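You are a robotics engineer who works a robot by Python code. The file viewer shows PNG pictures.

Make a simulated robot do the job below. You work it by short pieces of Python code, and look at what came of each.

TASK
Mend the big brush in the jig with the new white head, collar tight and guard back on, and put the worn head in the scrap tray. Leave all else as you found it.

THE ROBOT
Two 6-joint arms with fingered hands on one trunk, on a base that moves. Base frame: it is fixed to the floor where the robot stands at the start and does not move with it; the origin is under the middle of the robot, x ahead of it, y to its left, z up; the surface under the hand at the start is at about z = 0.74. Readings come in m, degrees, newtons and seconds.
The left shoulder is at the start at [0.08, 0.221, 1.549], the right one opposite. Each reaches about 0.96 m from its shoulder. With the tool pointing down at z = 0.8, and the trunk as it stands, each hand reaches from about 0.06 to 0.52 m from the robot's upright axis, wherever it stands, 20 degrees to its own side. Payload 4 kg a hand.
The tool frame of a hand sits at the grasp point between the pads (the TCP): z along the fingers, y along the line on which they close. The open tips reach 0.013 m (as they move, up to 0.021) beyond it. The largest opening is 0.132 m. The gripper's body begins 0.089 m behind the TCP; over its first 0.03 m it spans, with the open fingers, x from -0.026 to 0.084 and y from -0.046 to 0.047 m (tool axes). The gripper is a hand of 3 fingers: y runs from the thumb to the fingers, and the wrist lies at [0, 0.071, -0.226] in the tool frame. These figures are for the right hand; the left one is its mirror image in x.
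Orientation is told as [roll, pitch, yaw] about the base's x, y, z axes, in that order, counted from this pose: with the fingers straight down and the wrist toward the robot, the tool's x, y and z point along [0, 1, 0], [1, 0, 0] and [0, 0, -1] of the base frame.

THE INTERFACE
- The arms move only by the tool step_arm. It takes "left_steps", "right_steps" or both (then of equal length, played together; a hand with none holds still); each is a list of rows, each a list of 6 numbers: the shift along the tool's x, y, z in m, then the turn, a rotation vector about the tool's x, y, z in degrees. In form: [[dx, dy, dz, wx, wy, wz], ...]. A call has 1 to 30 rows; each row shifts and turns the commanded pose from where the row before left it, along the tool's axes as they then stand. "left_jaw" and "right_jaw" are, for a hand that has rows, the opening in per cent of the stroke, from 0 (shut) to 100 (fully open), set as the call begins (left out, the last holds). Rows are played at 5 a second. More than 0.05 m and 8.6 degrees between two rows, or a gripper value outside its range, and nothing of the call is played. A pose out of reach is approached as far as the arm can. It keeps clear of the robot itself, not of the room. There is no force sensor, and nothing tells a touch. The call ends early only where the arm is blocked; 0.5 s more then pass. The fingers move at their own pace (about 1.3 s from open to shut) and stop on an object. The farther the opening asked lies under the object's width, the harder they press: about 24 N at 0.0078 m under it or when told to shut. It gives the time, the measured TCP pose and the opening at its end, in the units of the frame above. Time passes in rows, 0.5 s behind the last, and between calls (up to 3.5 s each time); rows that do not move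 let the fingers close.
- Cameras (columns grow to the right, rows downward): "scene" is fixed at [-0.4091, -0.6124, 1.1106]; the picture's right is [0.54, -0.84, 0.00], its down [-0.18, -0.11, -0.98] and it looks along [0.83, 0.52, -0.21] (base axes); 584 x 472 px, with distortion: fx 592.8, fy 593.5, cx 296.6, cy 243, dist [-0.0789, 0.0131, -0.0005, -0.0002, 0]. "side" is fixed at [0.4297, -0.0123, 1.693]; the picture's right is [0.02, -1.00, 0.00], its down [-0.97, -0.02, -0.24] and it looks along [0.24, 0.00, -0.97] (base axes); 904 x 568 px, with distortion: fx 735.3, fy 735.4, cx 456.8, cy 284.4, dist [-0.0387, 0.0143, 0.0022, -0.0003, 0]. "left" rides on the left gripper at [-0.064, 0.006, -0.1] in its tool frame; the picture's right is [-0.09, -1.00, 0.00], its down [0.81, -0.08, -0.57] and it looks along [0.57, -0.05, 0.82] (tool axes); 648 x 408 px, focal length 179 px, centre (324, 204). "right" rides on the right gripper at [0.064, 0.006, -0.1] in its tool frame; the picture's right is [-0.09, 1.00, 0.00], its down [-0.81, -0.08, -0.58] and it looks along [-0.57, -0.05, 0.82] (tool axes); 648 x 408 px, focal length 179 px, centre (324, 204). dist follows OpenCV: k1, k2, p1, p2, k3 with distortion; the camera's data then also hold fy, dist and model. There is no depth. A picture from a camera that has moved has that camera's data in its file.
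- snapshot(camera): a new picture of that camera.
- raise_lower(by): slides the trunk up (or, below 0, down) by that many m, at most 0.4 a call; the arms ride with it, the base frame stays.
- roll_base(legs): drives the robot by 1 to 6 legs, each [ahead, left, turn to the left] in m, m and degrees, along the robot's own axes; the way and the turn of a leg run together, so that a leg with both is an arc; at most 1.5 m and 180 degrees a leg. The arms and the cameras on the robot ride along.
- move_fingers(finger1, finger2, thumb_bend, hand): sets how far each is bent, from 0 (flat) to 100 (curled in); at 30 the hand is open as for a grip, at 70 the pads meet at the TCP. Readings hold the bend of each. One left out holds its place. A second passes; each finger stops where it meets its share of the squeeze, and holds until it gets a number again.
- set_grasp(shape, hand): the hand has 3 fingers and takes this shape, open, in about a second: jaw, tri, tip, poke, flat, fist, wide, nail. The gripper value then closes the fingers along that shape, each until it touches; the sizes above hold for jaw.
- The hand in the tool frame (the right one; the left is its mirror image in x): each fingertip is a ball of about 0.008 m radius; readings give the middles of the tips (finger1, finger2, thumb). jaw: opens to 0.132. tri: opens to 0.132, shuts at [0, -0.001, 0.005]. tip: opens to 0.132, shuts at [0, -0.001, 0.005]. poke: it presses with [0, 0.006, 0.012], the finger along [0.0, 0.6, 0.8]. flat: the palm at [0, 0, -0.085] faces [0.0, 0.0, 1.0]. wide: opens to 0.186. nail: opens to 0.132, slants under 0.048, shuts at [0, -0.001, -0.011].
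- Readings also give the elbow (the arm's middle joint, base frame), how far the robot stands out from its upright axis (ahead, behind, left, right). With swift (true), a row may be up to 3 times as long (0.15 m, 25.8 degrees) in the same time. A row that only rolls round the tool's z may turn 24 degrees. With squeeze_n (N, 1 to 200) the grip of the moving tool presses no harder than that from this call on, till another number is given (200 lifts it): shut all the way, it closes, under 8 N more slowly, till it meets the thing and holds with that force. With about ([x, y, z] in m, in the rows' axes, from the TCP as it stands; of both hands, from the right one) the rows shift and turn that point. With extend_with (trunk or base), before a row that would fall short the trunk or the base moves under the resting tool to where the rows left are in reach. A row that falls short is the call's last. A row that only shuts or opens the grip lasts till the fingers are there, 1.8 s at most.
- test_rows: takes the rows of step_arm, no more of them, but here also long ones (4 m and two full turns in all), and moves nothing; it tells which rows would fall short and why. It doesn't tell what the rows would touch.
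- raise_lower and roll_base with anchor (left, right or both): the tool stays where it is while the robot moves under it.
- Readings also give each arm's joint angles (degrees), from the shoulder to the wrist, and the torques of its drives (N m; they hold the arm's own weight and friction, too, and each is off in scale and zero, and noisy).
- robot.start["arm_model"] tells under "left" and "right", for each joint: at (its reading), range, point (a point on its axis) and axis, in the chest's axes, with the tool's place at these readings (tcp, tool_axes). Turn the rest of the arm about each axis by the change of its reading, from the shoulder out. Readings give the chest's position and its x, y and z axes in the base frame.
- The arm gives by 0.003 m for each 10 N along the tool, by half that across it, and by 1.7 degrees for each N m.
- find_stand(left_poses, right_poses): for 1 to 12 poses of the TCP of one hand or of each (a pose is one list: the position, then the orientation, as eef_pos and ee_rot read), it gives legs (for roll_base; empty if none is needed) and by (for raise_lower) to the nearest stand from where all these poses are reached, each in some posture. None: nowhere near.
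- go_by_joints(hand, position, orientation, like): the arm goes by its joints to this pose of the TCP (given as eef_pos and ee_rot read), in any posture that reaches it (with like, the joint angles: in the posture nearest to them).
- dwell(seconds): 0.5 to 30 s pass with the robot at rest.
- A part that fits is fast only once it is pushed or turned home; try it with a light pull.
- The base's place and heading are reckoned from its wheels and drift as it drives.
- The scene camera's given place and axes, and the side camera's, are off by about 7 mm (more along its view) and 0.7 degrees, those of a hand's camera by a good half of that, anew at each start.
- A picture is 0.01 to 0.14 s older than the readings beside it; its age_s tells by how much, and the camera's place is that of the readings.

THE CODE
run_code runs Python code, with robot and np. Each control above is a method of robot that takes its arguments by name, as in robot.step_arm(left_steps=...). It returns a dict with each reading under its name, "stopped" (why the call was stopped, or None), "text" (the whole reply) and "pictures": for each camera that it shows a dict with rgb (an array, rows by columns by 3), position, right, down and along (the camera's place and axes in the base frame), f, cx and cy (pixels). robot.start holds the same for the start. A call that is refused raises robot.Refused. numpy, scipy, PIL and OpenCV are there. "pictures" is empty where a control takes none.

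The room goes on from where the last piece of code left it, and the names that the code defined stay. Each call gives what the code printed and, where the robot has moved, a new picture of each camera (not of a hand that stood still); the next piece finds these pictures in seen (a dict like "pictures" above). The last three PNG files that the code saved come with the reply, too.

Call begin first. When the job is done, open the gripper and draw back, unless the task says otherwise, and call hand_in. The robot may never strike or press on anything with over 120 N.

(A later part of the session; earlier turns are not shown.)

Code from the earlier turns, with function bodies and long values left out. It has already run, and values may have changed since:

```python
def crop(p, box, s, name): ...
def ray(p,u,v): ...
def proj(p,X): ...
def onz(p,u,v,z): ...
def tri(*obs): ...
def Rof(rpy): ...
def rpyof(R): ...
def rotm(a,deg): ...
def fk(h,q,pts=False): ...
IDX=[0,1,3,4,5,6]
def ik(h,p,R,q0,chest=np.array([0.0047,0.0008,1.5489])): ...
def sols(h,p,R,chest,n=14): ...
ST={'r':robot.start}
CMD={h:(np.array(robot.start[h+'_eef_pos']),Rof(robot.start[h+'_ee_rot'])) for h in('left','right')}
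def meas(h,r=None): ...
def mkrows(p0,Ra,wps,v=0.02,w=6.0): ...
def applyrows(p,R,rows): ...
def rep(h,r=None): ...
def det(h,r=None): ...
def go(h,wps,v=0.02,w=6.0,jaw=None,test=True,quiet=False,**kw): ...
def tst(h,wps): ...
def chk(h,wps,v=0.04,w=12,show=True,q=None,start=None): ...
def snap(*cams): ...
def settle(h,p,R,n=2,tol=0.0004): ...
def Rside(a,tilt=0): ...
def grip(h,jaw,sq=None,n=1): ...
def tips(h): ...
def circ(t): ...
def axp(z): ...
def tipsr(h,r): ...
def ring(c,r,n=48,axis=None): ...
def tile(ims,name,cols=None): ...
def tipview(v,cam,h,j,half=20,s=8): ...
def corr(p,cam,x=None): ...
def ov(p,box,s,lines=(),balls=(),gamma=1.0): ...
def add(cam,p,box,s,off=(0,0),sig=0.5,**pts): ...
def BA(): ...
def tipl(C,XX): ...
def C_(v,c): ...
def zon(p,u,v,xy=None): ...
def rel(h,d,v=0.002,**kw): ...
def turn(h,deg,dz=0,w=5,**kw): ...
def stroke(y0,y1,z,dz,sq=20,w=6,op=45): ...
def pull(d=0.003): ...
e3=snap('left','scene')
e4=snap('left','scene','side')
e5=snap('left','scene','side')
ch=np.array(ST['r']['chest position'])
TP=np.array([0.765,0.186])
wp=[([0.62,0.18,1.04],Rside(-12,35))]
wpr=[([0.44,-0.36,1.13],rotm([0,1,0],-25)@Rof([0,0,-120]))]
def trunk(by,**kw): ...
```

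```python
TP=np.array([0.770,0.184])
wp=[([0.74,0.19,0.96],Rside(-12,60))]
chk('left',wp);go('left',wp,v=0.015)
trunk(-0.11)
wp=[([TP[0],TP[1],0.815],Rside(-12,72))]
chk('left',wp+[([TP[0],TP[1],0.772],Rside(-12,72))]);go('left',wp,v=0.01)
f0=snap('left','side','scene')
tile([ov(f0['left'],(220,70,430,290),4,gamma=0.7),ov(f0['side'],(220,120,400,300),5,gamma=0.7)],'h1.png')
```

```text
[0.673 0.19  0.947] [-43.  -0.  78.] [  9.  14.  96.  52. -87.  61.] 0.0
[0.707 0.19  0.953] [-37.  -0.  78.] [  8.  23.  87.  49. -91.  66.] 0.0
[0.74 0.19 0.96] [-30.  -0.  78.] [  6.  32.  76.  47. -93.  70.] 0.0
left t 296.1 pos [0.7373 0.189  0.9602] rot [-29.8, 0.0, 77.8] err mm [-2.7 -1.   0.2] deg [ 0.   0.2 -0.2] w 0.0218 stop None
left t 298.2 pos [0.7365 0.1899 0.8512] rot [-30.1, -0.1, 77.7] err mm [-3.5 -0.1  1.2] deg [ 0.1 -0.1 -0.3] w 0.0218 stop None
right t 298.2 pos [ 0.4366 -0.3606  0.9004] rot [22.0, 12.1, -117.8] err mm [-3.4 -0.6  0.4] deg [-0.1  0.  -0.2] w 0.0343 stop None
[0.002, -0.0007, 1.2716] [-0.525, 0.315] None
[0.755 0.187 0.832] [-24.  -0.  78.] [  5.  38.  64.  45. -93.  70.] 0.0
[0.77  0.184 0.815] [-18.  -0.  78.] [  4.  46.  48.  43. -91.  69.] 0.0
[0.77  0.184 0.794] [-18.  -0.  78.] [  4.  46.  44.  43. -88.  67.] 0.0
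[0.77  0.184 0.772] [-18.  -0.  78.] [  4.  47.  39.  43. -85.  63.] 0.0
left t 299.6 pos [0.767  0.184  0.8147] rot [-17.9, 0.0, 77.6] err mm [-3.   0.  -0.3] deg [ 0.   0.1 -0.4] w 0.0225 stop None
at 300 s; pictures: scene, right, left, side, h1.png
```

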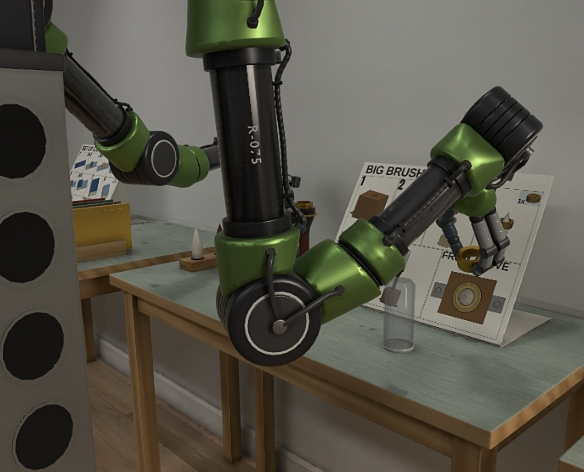

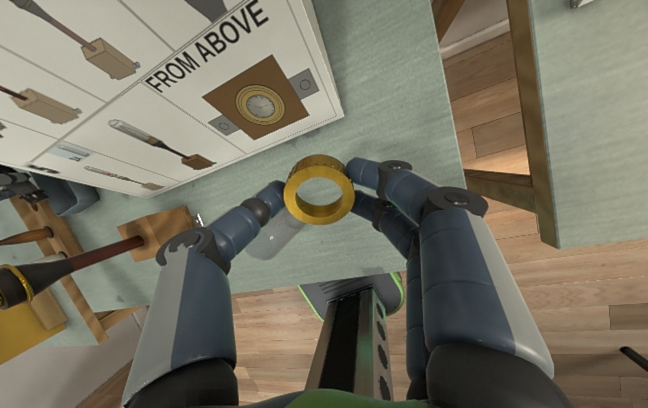

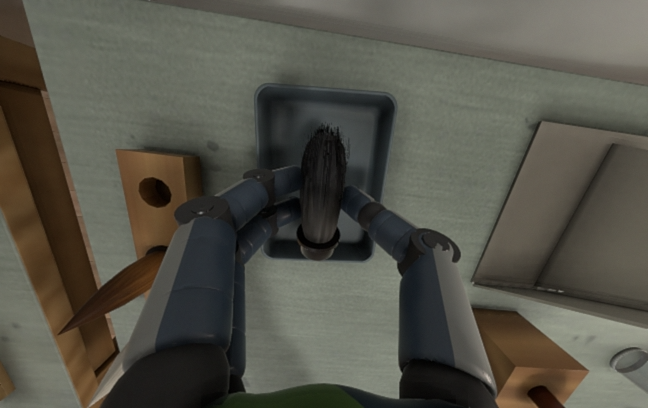

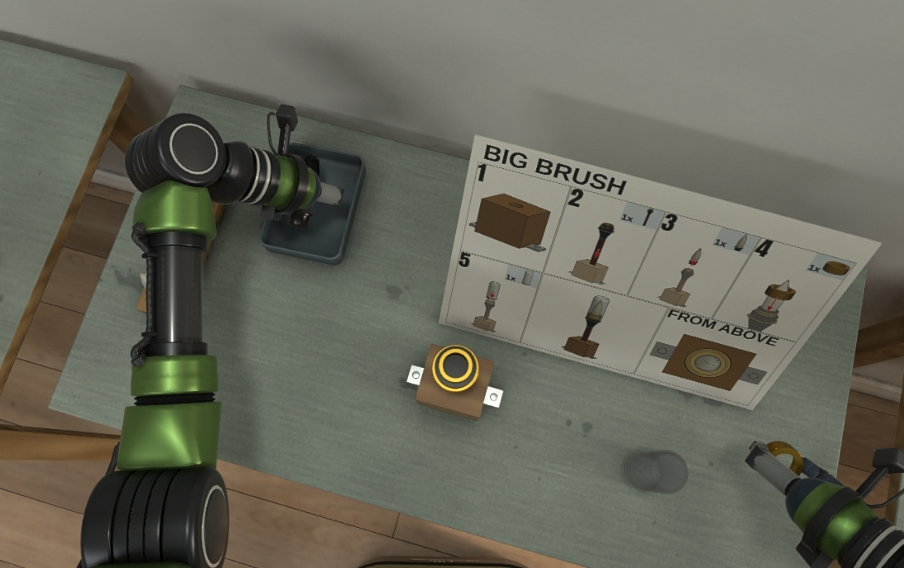

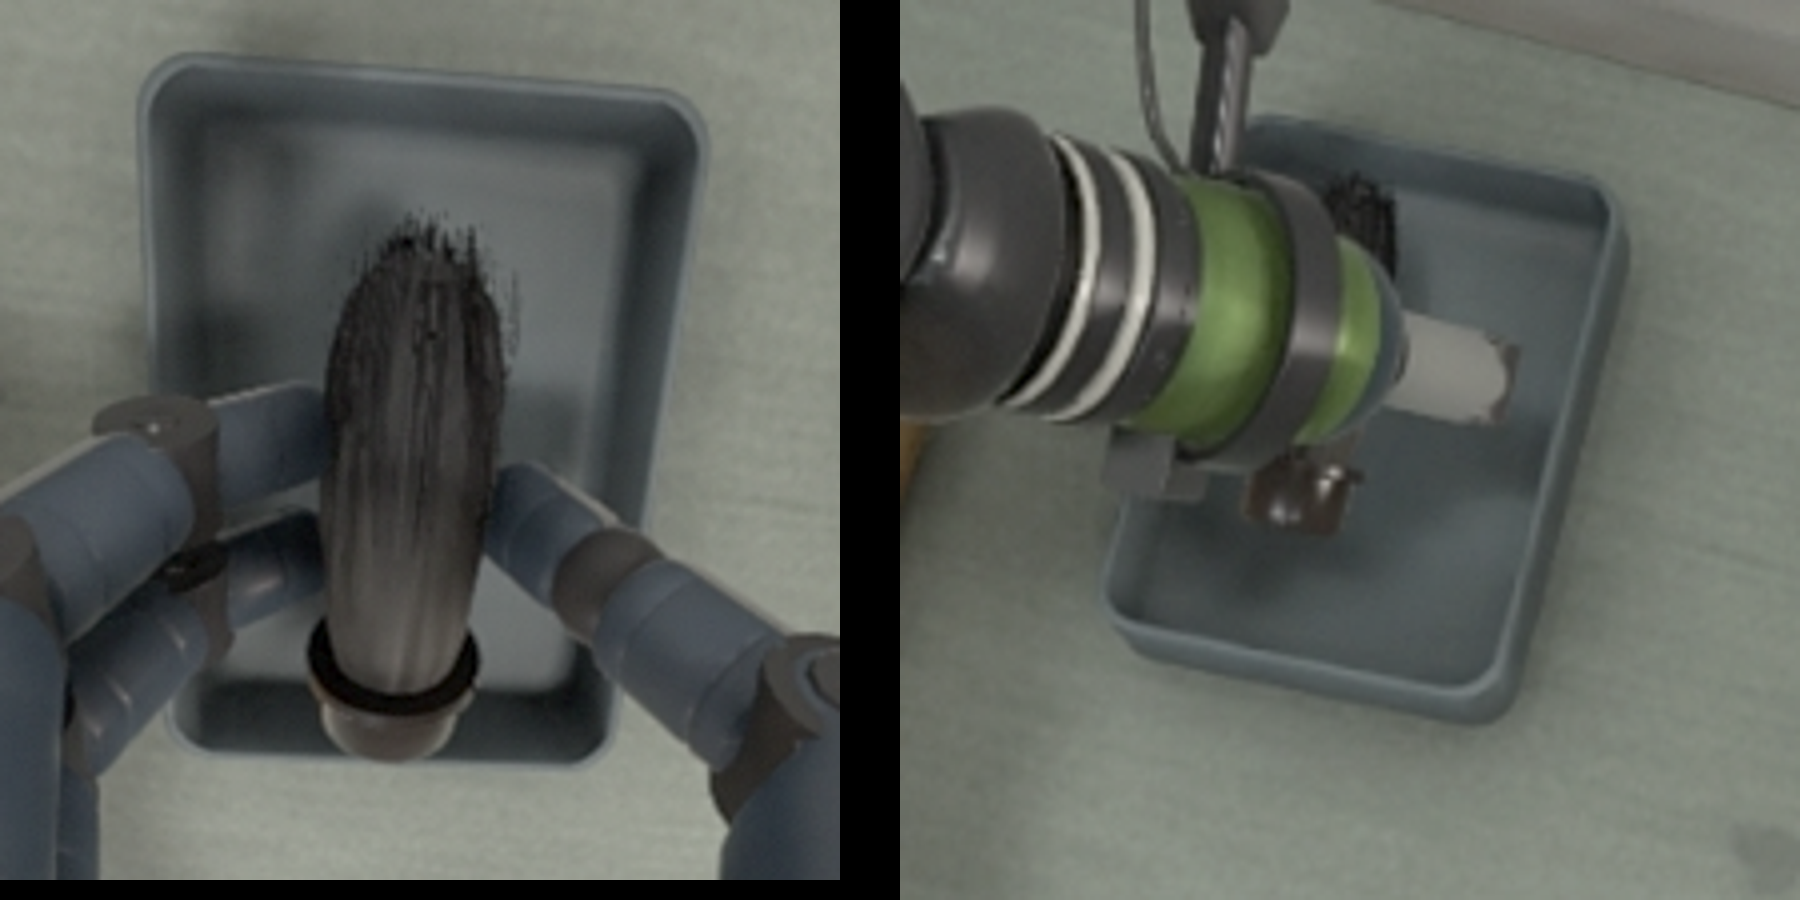

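```python
go('left',[([TP[0]+0.002,TP[1],0.79],Rside(-12,76)),([TP[0]+0.002,TP[1],0.776],Rside(-12,76))],v=0.004);det('left')
for i in range(3):
    rel('left',[0,0,-0.002],v=0.001);det('left')
    if (meas('left')[0]-CMD['left'][0])[2]>0.0018: break
grip('left',33,n=4);det('left')
f1=snap('left')
rel('left',[0,0,0.08],v=0.008)
f2=snap('left','side')
tile([ov(f1['left'],(220,70,430,290),4,gamma=0.7),ov(f2['left'],(220,70,430,290),4,gamma=0.7)],'h2.png')
```

```text
left t 302.4 pos [0.7699 0.1841 0.7764] rot [-14.1, -0.3, 77.7] err mm [-2.1  0.1  0.4] deg [ 0.3 -0.2 -0.3] w 0.0227 stop None
  q [3.8, 50.1, 0.0, 35.7, 41.9, -86.6, 65.7] tq [0.81, 28.72, 0.7, 7.71, 0.86, 0.05, -0.2] bend [63.0, 63.0, 65.0] tips [[-0.0119, 0.0202, 0.004], [0.0116, 0.0196, 0.0034], [-0.0002, -0.0162, 0.0045]] chest [0.0044, 0.0, 1.2715]
left t 303.2 pos [0.7717 0.1853 0.7736] rot [-14.1, -0.3, 77.7] err mm [-0.3  1.3 -0.4] deg [ 0.3 -0.2 -0.3] w 0.0227 stop None
  q [3.9, 50.3, 0.0, 34.8, 41.9, -86.2, 65.3] tq [0.85, 28.74, 0.8, 7.61, 0.81, -0.01, -0.14] bend [63.0, 63.0, 65.0] tips [[-0.0119, 0.0202, 0.004], [0.0116, 0.0196, 0.0034], [-0.0002, -0.0162, 0.0045]] chest [0.0045, 0.0, 1.2715]
left t 304.5 pos [0.7695 0.1847 0.772 ] rot [-14.1, -0.3, 77.7] err mm [-2.5  0.7  0. ] deg [ 0.3 -0.2 -0.3] w 0.0227 stop None
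  q [3.8, 50.4, 0.0, 34.4, 41.9, -85.9, 65.1] tq [0.1, 27.8, 0.79, 8.13, 0.75, -0.09, -0.06] bend [63.0, 63.0, 65.0] tips [[-0.0119, 0.0202, 0.004], [0.0116, 0.0196, 0.0034], [-0.0002, -0.0162, 0.0045]] chest [0.0045, 0.0, 1.2715]
left t 305.2 pos [0.7711 0.1831 0.7709] rot [-14.1, -0.3, 77.7] err mm [-0.9 -0.9  0.9] deg [ 0.3 -0.2 -0.3] w 0.0227 stop None
  q [3.8, 50.4, 0.0, 34.0, 42.0, -85.6, 64.9] tq [0.42, 28.39, 0.77, 7.84, 0.8, -0.02, -0.14] bend [63.0, 63.0, 65.0] tips [[-0.0119, 0.0202, 0.004], [0.0116, 0.0196, 0.0034], [-0.0002, -0.0162, 0.0045]] chest [0.0045, 0.0, 1.2715]
  q [3.8, 50.5, 0.0, 33.9, 42.0, -85.6, 64.9] tq [0.49, 28.03, 0.93, 7.94, 0.8, -0.07, -0.13] bend [57.0, 57.0, 57.0] tips [[-0.0123, 0.0301, 0.0058], [0.0116, 0.029, 0.0063], [-0.0001, -0.0311, 0.0039]] chest [0.0044, -0.0001, 1.2715]
left t 309.4 pos [0.7693 0.1842 0.8509] rot [-14.1, -0.3, 77.7] err mm [-2.7  0.2  0.9] deg [ 0.3 -0.2 -0.3] w 0.0422 stop None
at 309 s; pictures: scene, left, side, h2.png
```

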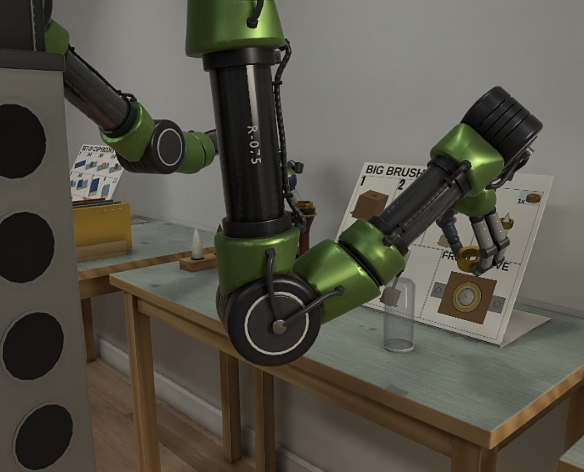

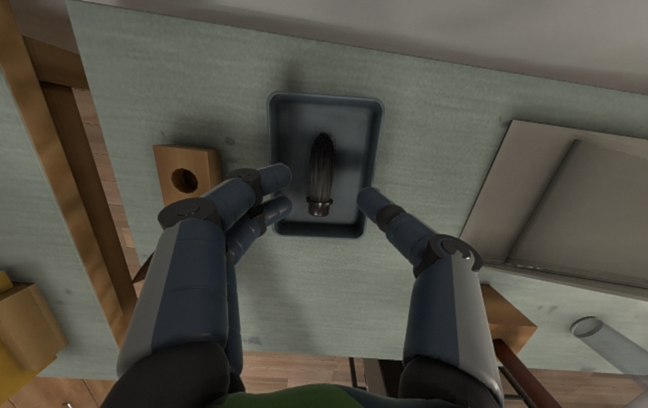

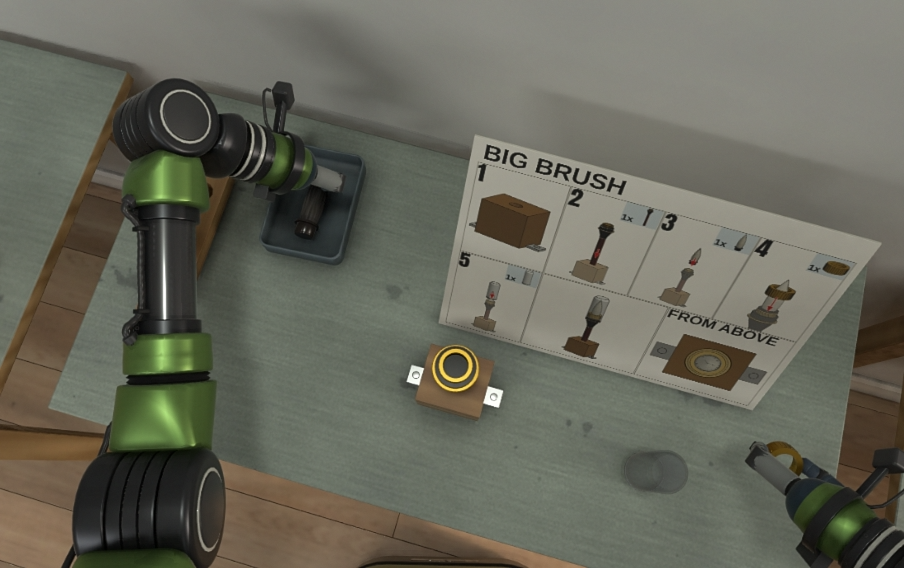

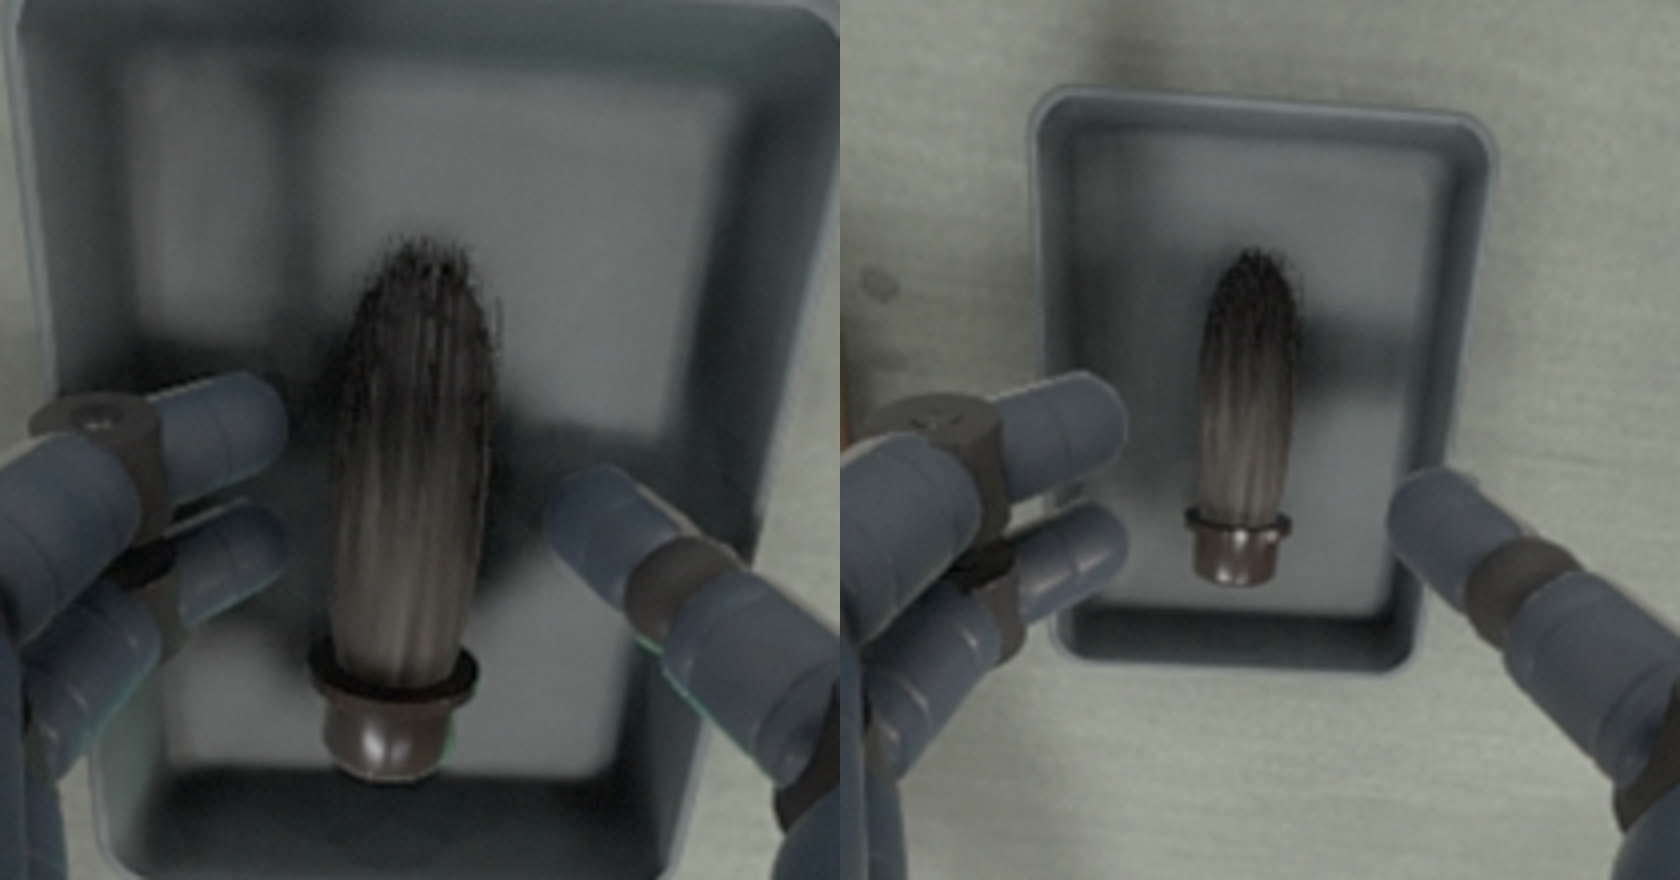

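```python
trunk(0.12)
WH=np.array([0.6472,0.3721])
wp=[([0.68,0.28,0.96],[0,0,110]),([WH[0],WH[1],0.90],[0,0,120])]
q=chk('left',wp+[([WH[0],WH[1],0.795],[0,0,120]),([WH[0],WH[1],0.90],[0,0,120]),([0.55,0.1,1.02],[0,0,120]),(axp(1.02),[0,0,120]),(axp(0.975),[0,0,120])],v=0.08,w=20)
go('left',wp,v=0.015,jaw=45);det('left')
g0=snap('left','scene','side')
tile([ov(C_(g0,'left'),(240,60,410,230),5,[ring([*WH,0.767],0.016),np.array([[*WH,0.767],[*WH,0.842]])],gamma=0.7)],'i1.png')
```

```text
left t 311.3 pos [0.7688 0.1832 0.9701] rot [-14.1, -0.3, 77.7] err mm [-3.2 -0.8  0.1] deg [ 0.3 -0.2 -0.3] w 0.0422 stop None
right t 311.3 pos [ 0.4368 -0.3591  1.0185] rot [21.9, 12.0, -117.8] err mm [-3.2  0.9 -1.5] deg [-0.1  0.2 -0.2] w 0.0343 stop None
[0.002, 0.0007, 1.3921] [-0.645, 0.195] None
[0.726 0.232 0.965] [-7.  1. 94.] [  8.  42.  62.  42. -98.  92.] 0.0
[0.68 0.28 0.96] [  0.   0. 110.] [ 12.  37.  71.  40. -99. 108.] 0.0
[0.664 0.326 0.93 ] [  0.   0. 115.] [ 17.  34.  71.  40. -96. 106.] 0.0
[0.647 0.372 0.9  ] [  0.   0. 120.] [ 22.  32.  69.  40. -93. 104.] 0.0
[0.647 0.372 0.847] [  0.   0. 120.] [ 22.  32.  61.  40. -87.  98.] 0.0
[0.647 0.372 0.795] [  0.   0. 120.] [ 22.  34.  49.  40. -79.  92.] 0.0
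[0.647 0.372 0.847] [  0.   0. 120.] [ 22.  32.  61.  40. -87.  98.] 0.0
[0.647 0.372 0.9  ] [  0.   0. 120.] [ 22.  32.  69.  40. -93. 104.] 0.0
[0.623 0.304 0.93 ] [  0.   0. 120.] [ 16.  25.  85.  39. -97. 114.] 0.0
[0.599 0.236 0.96 ] [  0.   0. 120.] [  9.  21.  97.  37. -99. 124.] 0.0
[0.574 0.168 0.99 ] [  0.   0. 120.] [   1.   19.  106.   35. -101.  133.] 0.0
[0.55 0.1  1.02] [  0.   0. 120.] [  -8.   19.  112.   31. -102.  142.] 0.0
[0.541 0.045 1.02 ] [  0.   0. 120.] [-15.  19. 112.  27. -99. 147.] 0.0
[ 0.531 -0.01   1.02 ] [  0.   0. 120.] [-22.  20. 110.  23. -96. 152.] 0.0
[ 0.531 -0.01   0.975] [  0.   0. 120.] [-22.  17. 106.  23. -90. 149.] 0.0
left t 316.0 pos [0.6459 0.3715 0.9004] rot [0.1, 0.0, 120.0] err mm [-1.3 -0.6  0.4] deg [-0.1  0.1  0. ] w 0.0584 stop None
  q [21.9, 31.2, 0.0, 71.3, 39.7, -94.4, 104.2] tq [0.11, 23.02, 0.85, 7.71, 0.59, 0.07, -0.08] bend [52.0, 52.0, 52.0] tips [[-0.012, 0.0369, 0.006], [0.0119, 0.0367, 0.0038], [0.0, -0.0386, 0.0033]] chest [0.0033, 0.0008, 1.3917]
at 316 s; pictures: scene, right, left, side, i1.png
```

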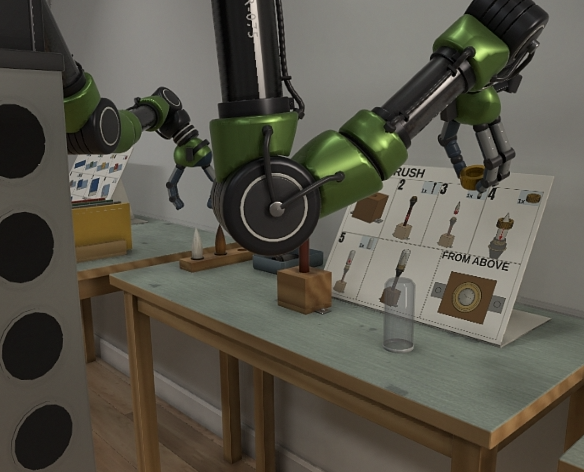

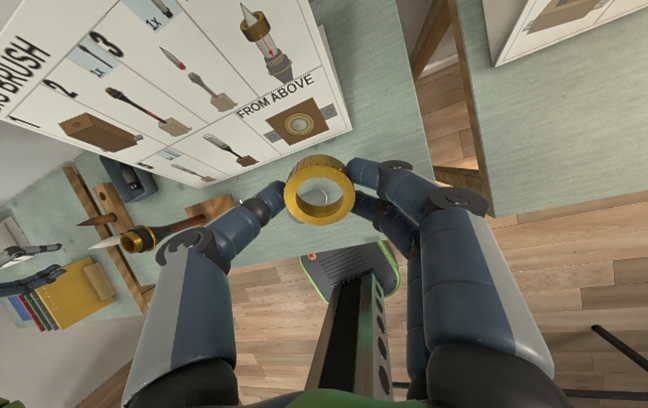

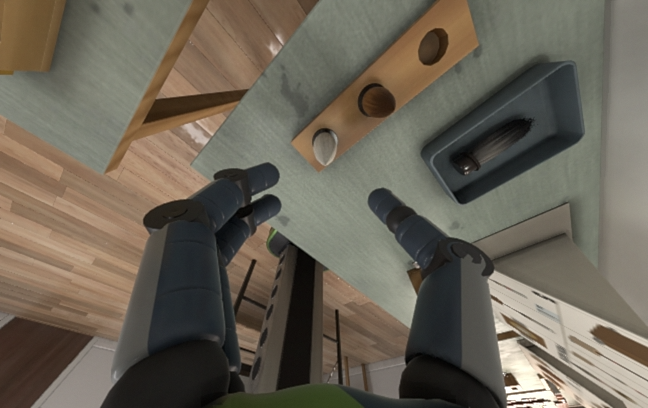

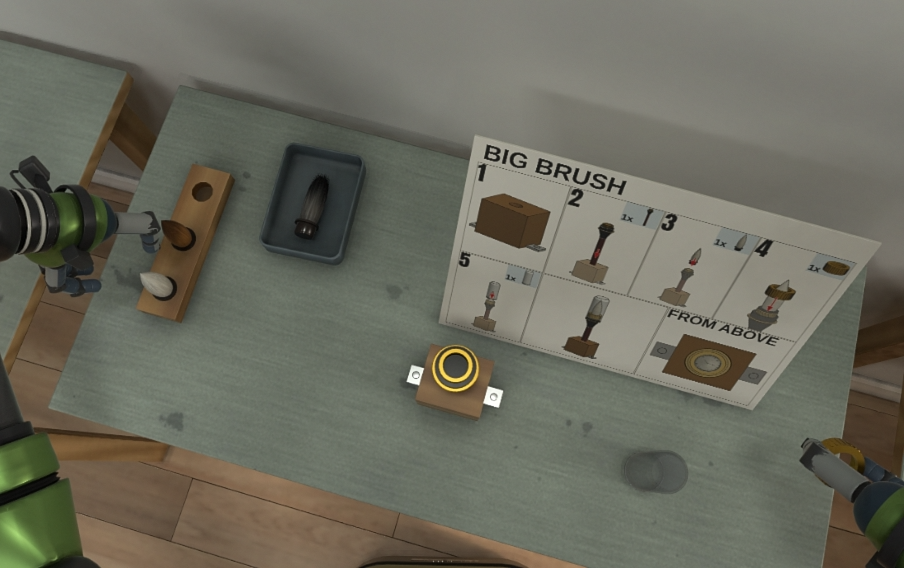

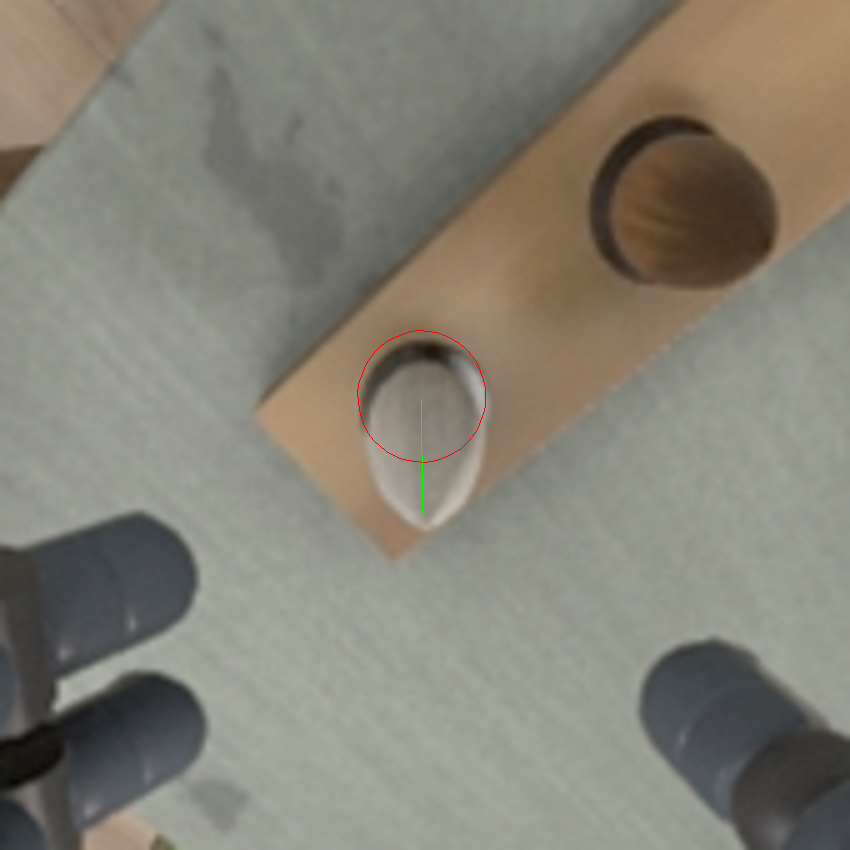

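```python
go('left',[([WH[0],WH[1],0.845],[0,0,120])],v=0.008)
g1=snap('left')
go('left',[([WH[0],WH[1],0.795],[0,0,120])],v=0.008)
g2=snap('left','scene','side')
L=[ring([*WH,0.767],0.016),np.array([[*WH,0.767],[*WH,0.842]])]
tile([ov(C_(g1,'left'),(250,90,400,240),6,L,gamma=0.7),ov(C_(g2,'left'),(250,140,400,290),6,L,gamma=0.7)],'i2.png')
```

```text
left t 317.8 pos [0.6464 0.3717 0.8451] rot [0.0, 0.1, 120.0] err mm [-0.8 -0.4  0.1] deg [-0.1 -0.1  0. ] w 0.0584 stop None
left t 319.7 pos [0.6436 0.3716 0.7968] rot [0.0, 0.1, 120.0] err mm [-3.6 -0.5  1.8] deg [-0.1 -0.1  0. ] w 0.0584 stop None
at 320 s; pictures: scene, left, side, i2.png
```

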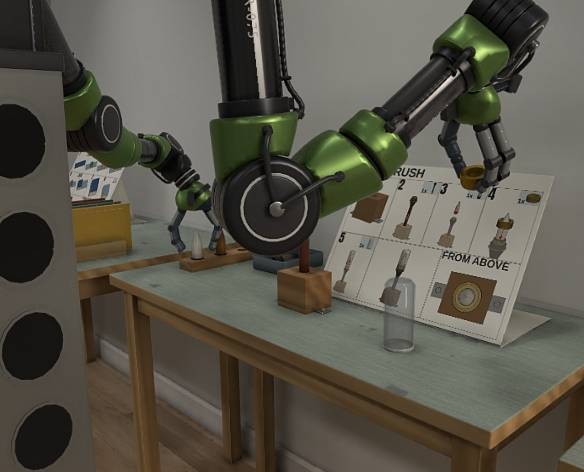

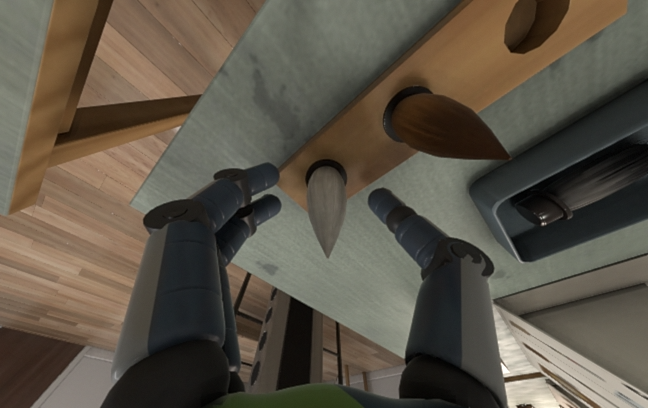

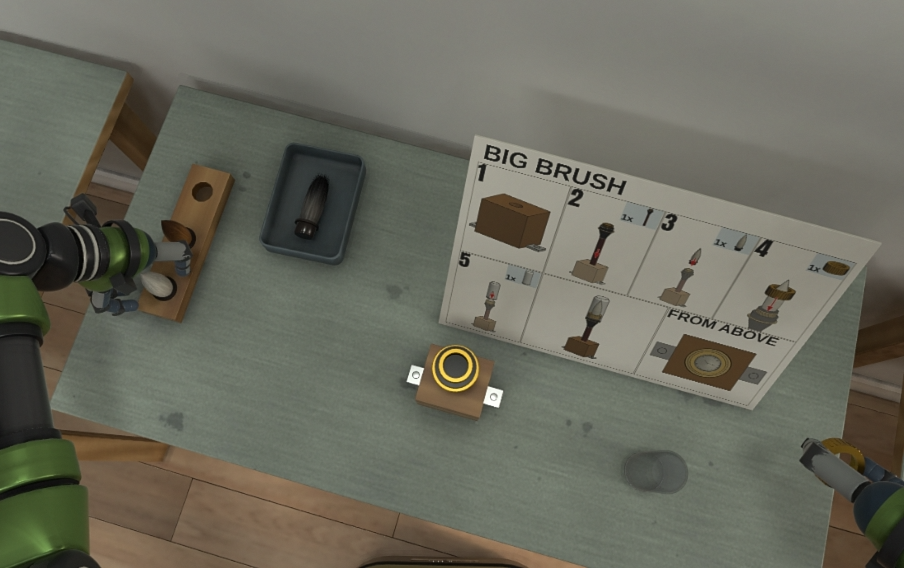

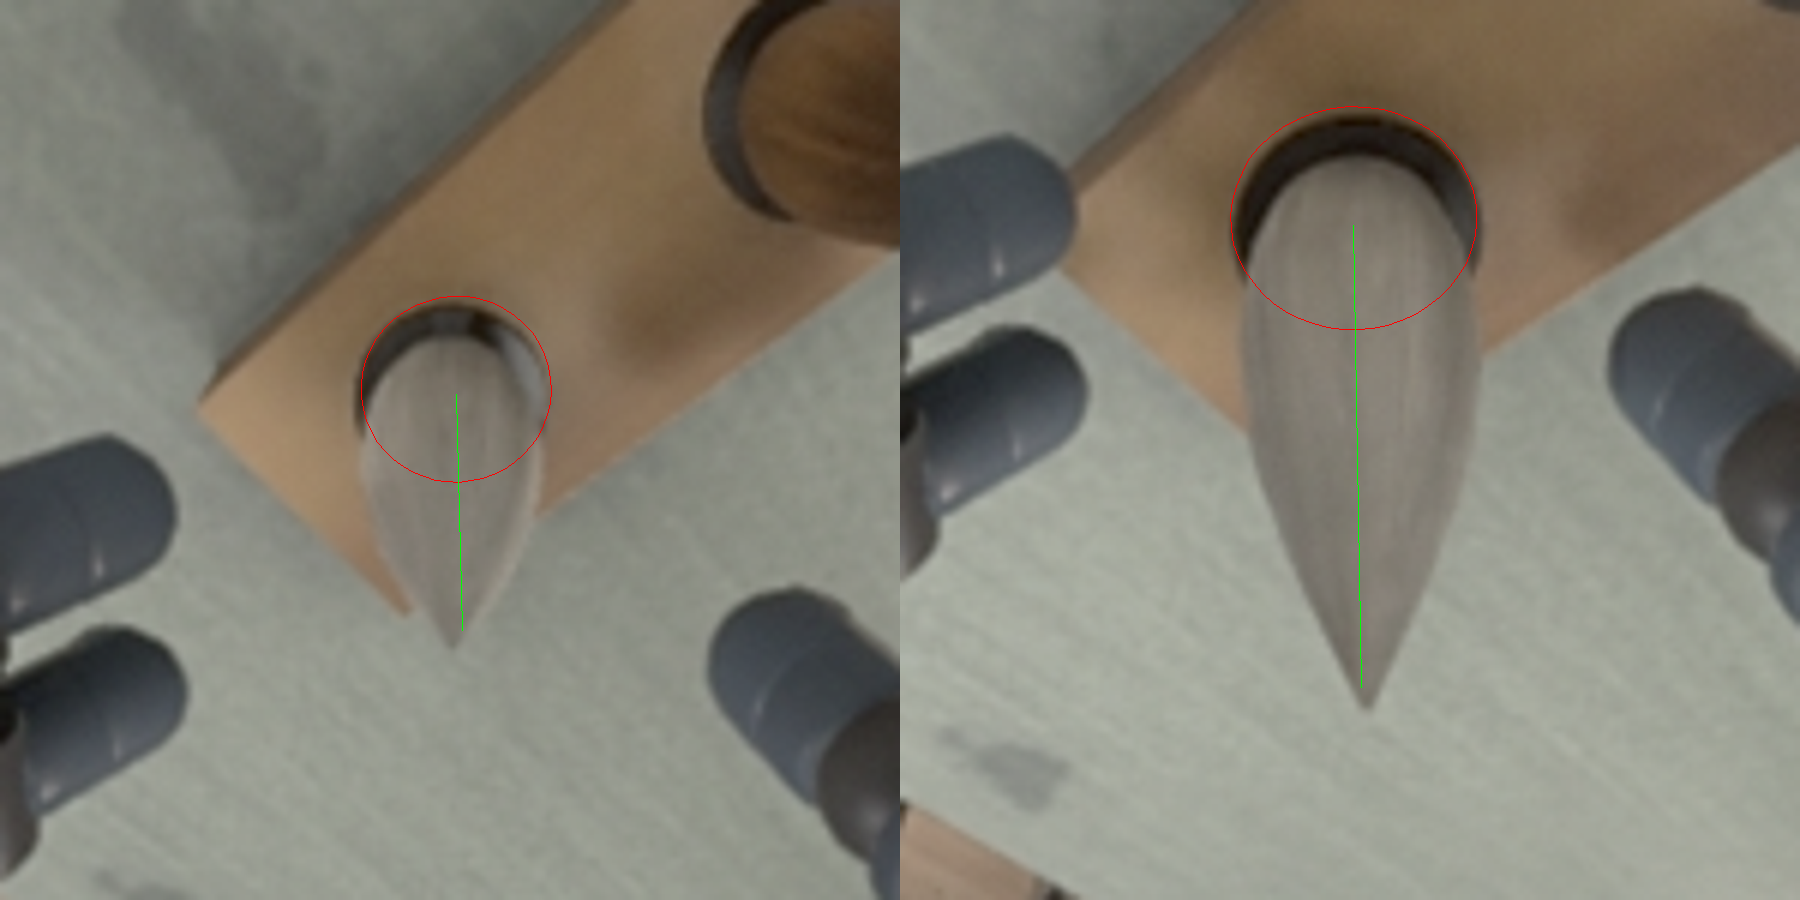

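```python
add('left',g0['left'],(240,60),5,wt=(427,529),r1=(256,413),r2=(396,563),sig=0.5)
add('left',g1['left'],(250,90),6,wt=(453,653),r1=(198,405),r2=(407,618),sig=0.5)
add('left',g2['left'],(250,140),6,(900,0),wt=(1368,715),sig=0.5)
PT=BA();print(PT['wt'],PT['r1'],PT['r2'],(PT['A']+PT['B']+PT['C']+PT['D'])/4)
def intool(h,X,r=None):
    p,R=meas(h,r);return R.T@(np.array(X)-p)
print('head in tool',intool('left',[*PT['wt'][:2],0.79]))
```

```text
scene [-14.1644   2.5039   5.2353] [-0.2468 -0.2546  0.6185]
side [-1.9115 -3.4996 -1.9279] [-0.3424  0.2108 -0.2342]
right [-1.9816  1.3962  5.9894] [-0.1999  0.1858  0.1595]
left [-0.8166 -1.5124  2.5167] [ 0.4409 -0.0146  0.0428]
A right [0.0206 1.7374]
A right [-0.1271 -1.6033]
B right [ 0.6246 -1.1604]
sL left [-1.0169  0.7571]
wt right [1.1656 0.3001]
r1 left [-1.1657 -0.5466]
wt left [ 2.0921 -0.3654]
rms 0.8918247012192729
[0.6461 0.3708 0.8435] [0.6193 0.406  0.7635] [0.6053 0.3525 0.7643] [ 0.5306 -0.0101  0.8089]
head in tool [-0.0017 -0.0019  0.0068]
at 320 s; pictures: none, as the robot has not moved
```

```python
rel('left',[0.0015,-0.0003,-0.0005],v=0.001);print(intool('left',[*PT['wt'][:2],0.79]))
grip('left',30,2,n=2);print(intool('left',[*PT['wt'][:2],0.79]))
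g3=snap('left','side','scene')
grip('left',0,2,n=6);rep('left');det('left');print(circ(tips('left')),tips('left')[:,2])
g4=snap('left','side','scene')
grip('left',0,8,n=2);rep('left');det('left');print(circ(tips('left')),tips('left')[:,2])
g5=snap('left','side','scene')
WH=PT['wt'][:2]
L=[ring([*WH,0.7665],0.016),np.array([[*WH,0.7665],[*WH,0.8435]])]
tile([ov(C_(g,'left'),(275,145,375,275),6,L,gamma=0.7) for g in(g3,g4,g5)]+[ov(C_(g,'side'),(125,250,195,320),8.5,L,gamma=0.7) for g in(g3,g4,g5)],'i3.png',3)
```

```text
left t 320.3 pos [0.6472 0.3721 0.7965] rot [0.1, 0.0, 120.0] err mm [-1.5  0.3  2. ] deg [-0.   0.1  0. ] w 0.0584 stop None
[ 0.0016 -0.0006  0.0065]
[ 0.0017 -0.0002  0.0064]
left t 323.7 pos [0.6476 0.3717 0.7966] rot [0.0, 0.1, 120.0] err mm [-1.1 -0.1  2.1] deg [-0.1 -0.1  0. ] w 0.0181 stop None
  q [21.8, 32.6, 0.0, 51.3, 40.3, -80.1, 92.3] tq [1.21, 22.77, 0.95, 7.52, 0.62, -0.08, -0.09] bend [65.0, 64.0, 64.0] tips [[-0.0118, 0.0168, 0.006], [0.0126, 0.0181, 0.0051], [0.0, -0.0184, 0.0041]] chest [0.0034, 0.0007, 1.3918]
(array([0.6457, 0.3725]), np.float64(0.020032734463205467)) [0.7906 0.7915 0.7925]
left t 324.3 pos [0.6475 0.3718 0.7965] rot [0.1, 0.0, 120.0] err mm [-1.2  0.   2. ] deg [-0.   0.1  0. ] w 0.0185 stop None
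  q [21.8, 32.6, 0.0, 51.3, 40.3, -80.1, 92.3] tq [0.69, 22.78, 0.54, 7.56, 0.67, -0.06, -0.07] bend [65.0, 64.0, 64.0] tips [[-0.0119, 0.0161, 0.0057], [0.0126, 0.0181, 0.0051], [0.0001, -0.0184, 0.0039]] chest [0.0034, 0.0007, 1.3917]
(array([0.6453, 0.3723]), np.float64(0.019926207213381956)) [0.7908 0.7914 0.7926]
at 324 s; pictures: scene, left, side, i3.png
```

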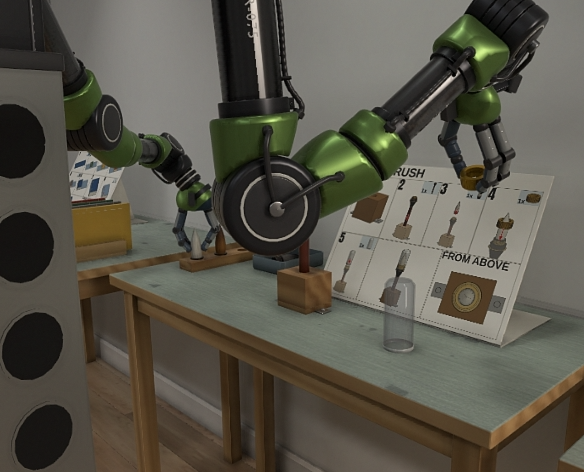

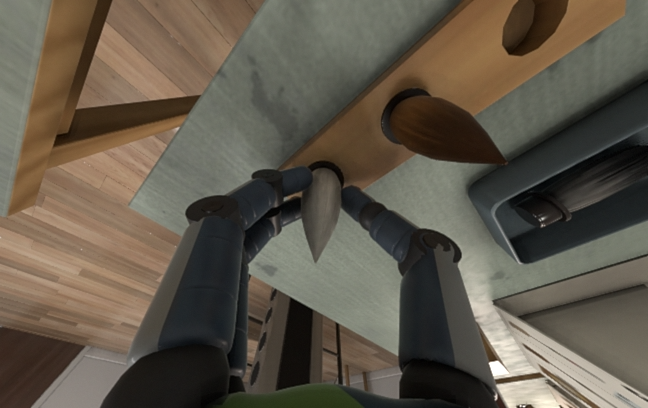

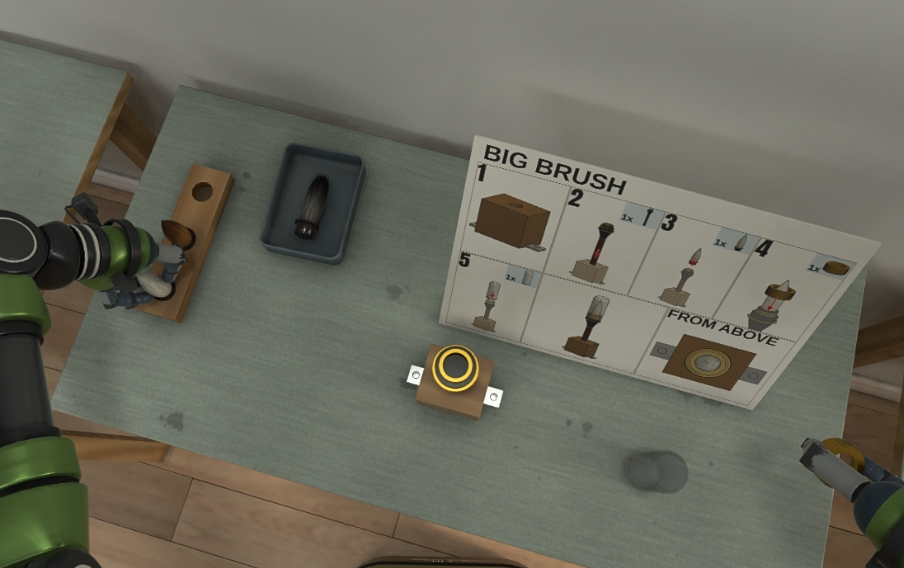

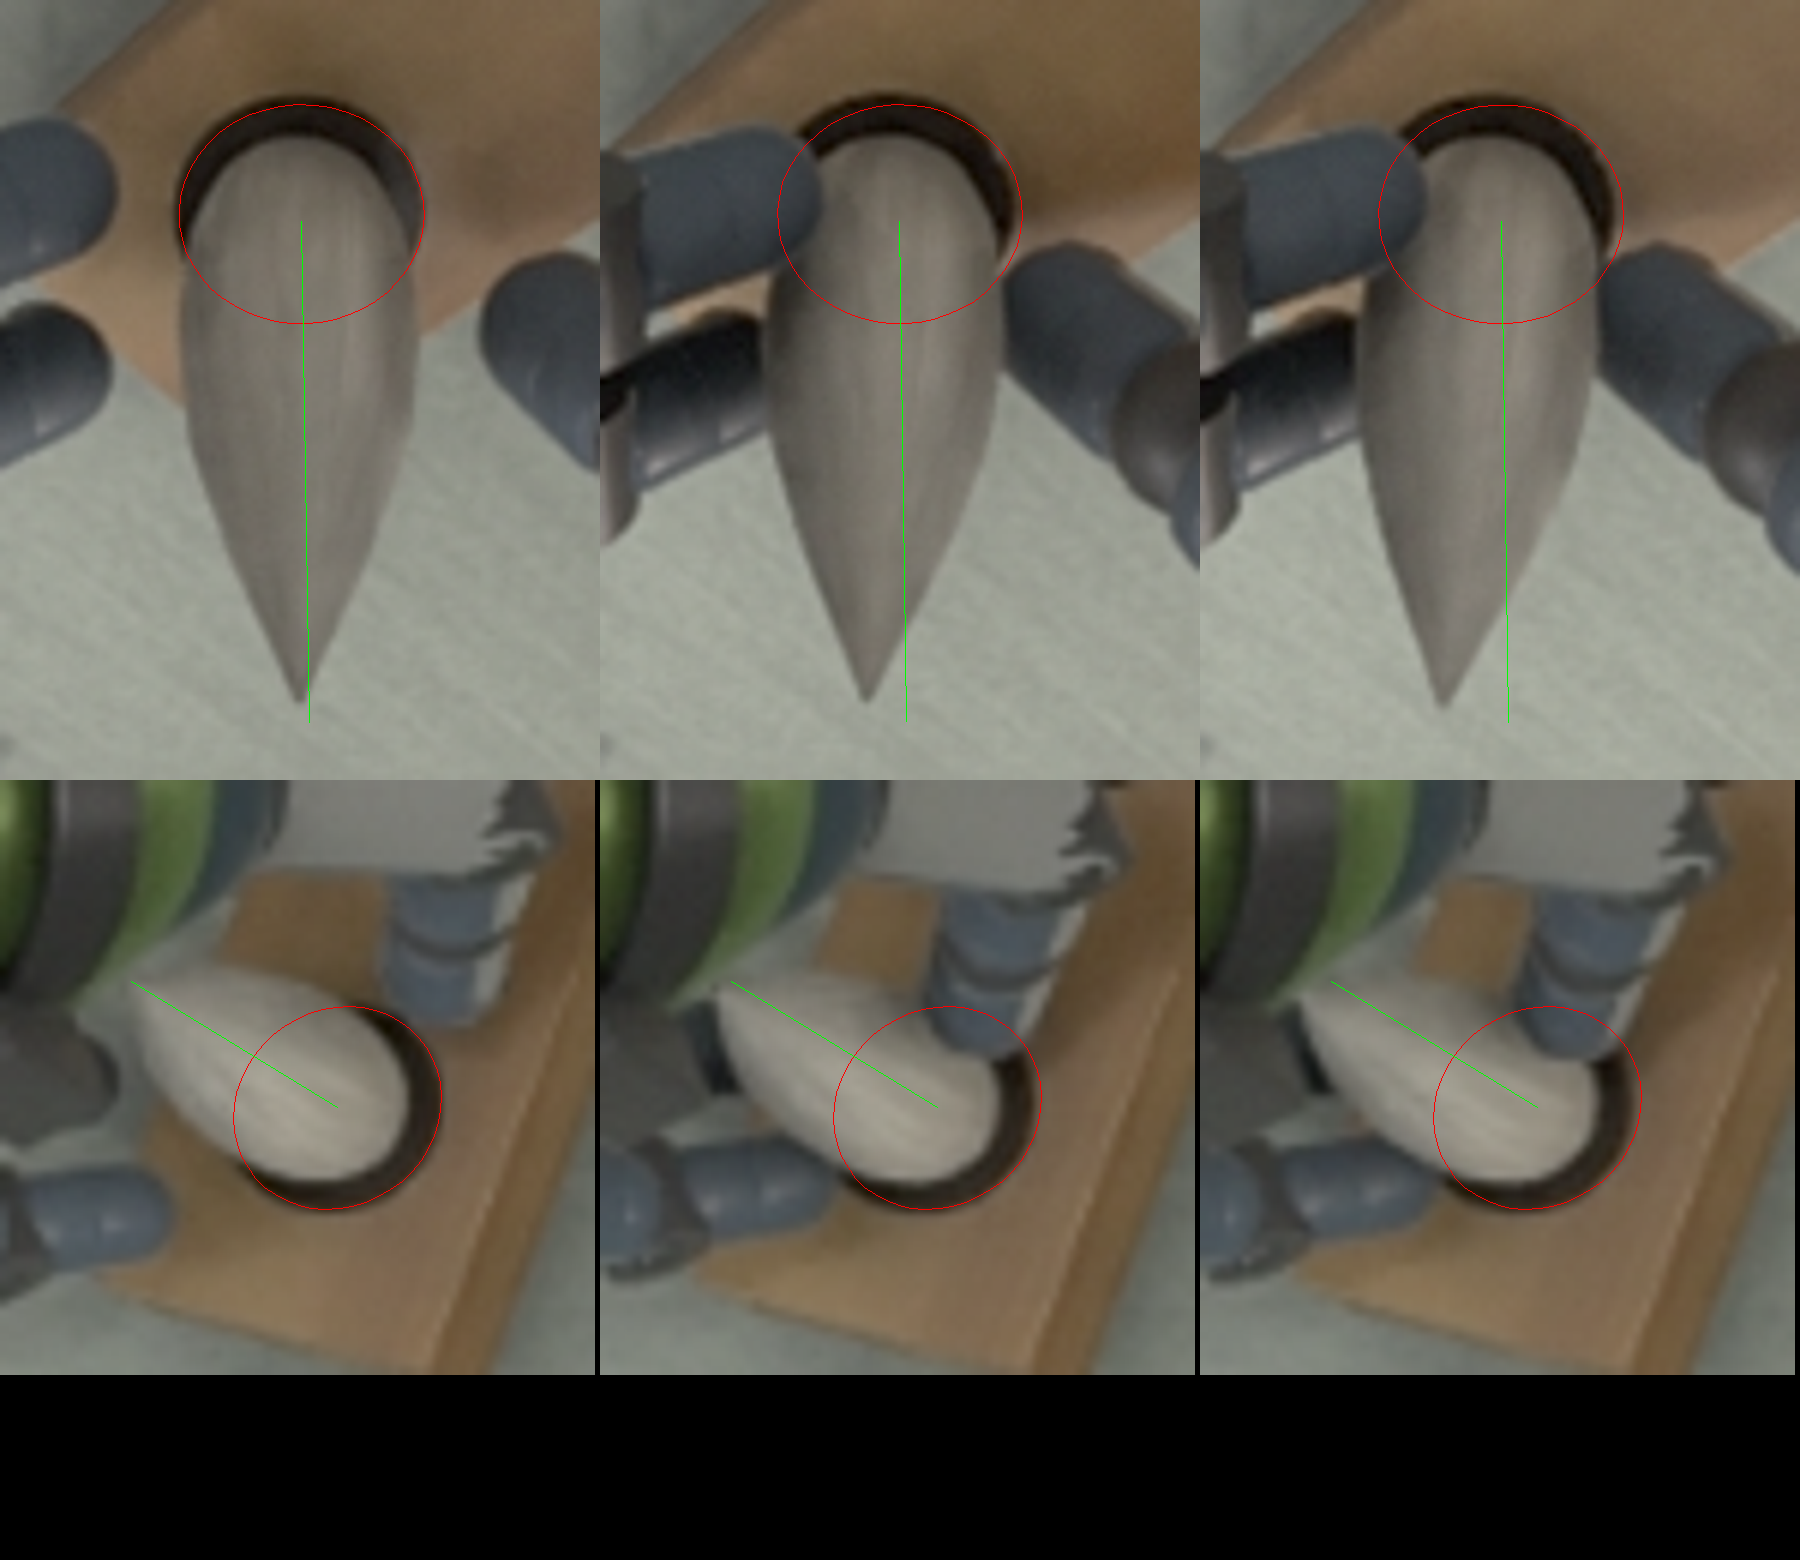

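```python
grip('left',30,n=3)
g6=snap('left')
pm,Rm=meas('left')
rel('left',Rm@np.array([0.001,-0.0017,0]),v=0.001)
print(intool('left',[*WH,0.79]))
g7=snap('left')
grip('left',0,2,n=6);det('left');print(circ(tips('left')),tips('left')[:,2])
grip('left',0,10,n=2);rep('left');det('left');print(circ(tips('left')),tips('left')[:,2])
g8=snap('left','side','scene')
tile([ov(C_(g,'left'),(275,145,375,275),6,L,gamma=0.7) for g in(g6,g7,g8)],'i4.png',3)
```

```text
left t 326.6 pos [0.6475 0.369  0.7965] rot [0.0, 0.0, 120.0] err mm [-1.2 -0.8  2. ] deg [ 0. -0.  0.] w 0.0386 stop None
[0.0003 0.0023 0.0065]
  q [21.7, 32.5, 0.0, 51.6, 40.3, -80.0, 92.5] tq [0.87, 23.18, 0.71, 7.92, 0.7, -0.06, -0.11] bend [65.0, 64.0, 64.0] tips [[-0.0115, 0.0159, 0.0053], [0.0119, 0.0177, 0.0047], [-0.0002, -0.0187, 0.0043]] chest [0.0034, 0.0007, 1.3917]
(array([0.6457, 0.369 ]), np.float64(0.019739712874826447)) [0.791  0.7916 0.792 ]
left t 329.1 pos [0.6473 0.3689 0.7962] rot [0.1, 0.0, 120.0] err mm [-1.4 -0.9  1.7] deg [-0.   0.1  0. ] w 0.0187 stop None
  q [21.7, 32.5, 0.0, 51.6, 40.3, -80.0, 92.5] tq [0.86, 23.14, 0.74, 7.91, 0.77, -0.04, -0.1] bend [65.0, 64.0, 64.0] tips [[-0.0122, 0.0152, 0.0048], [0.0119, 0.0177, 0.0047], [-0.0003, -0.0176, 0.0024]] chest [0.0034, 0.0008, 1.3917]
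(array([0.6453, 0.3696]), np.float64(0.019247758816431534)) [0.7914 0.7915 0.7938]
at 329 s; pictures: scene, side, i4.png
```

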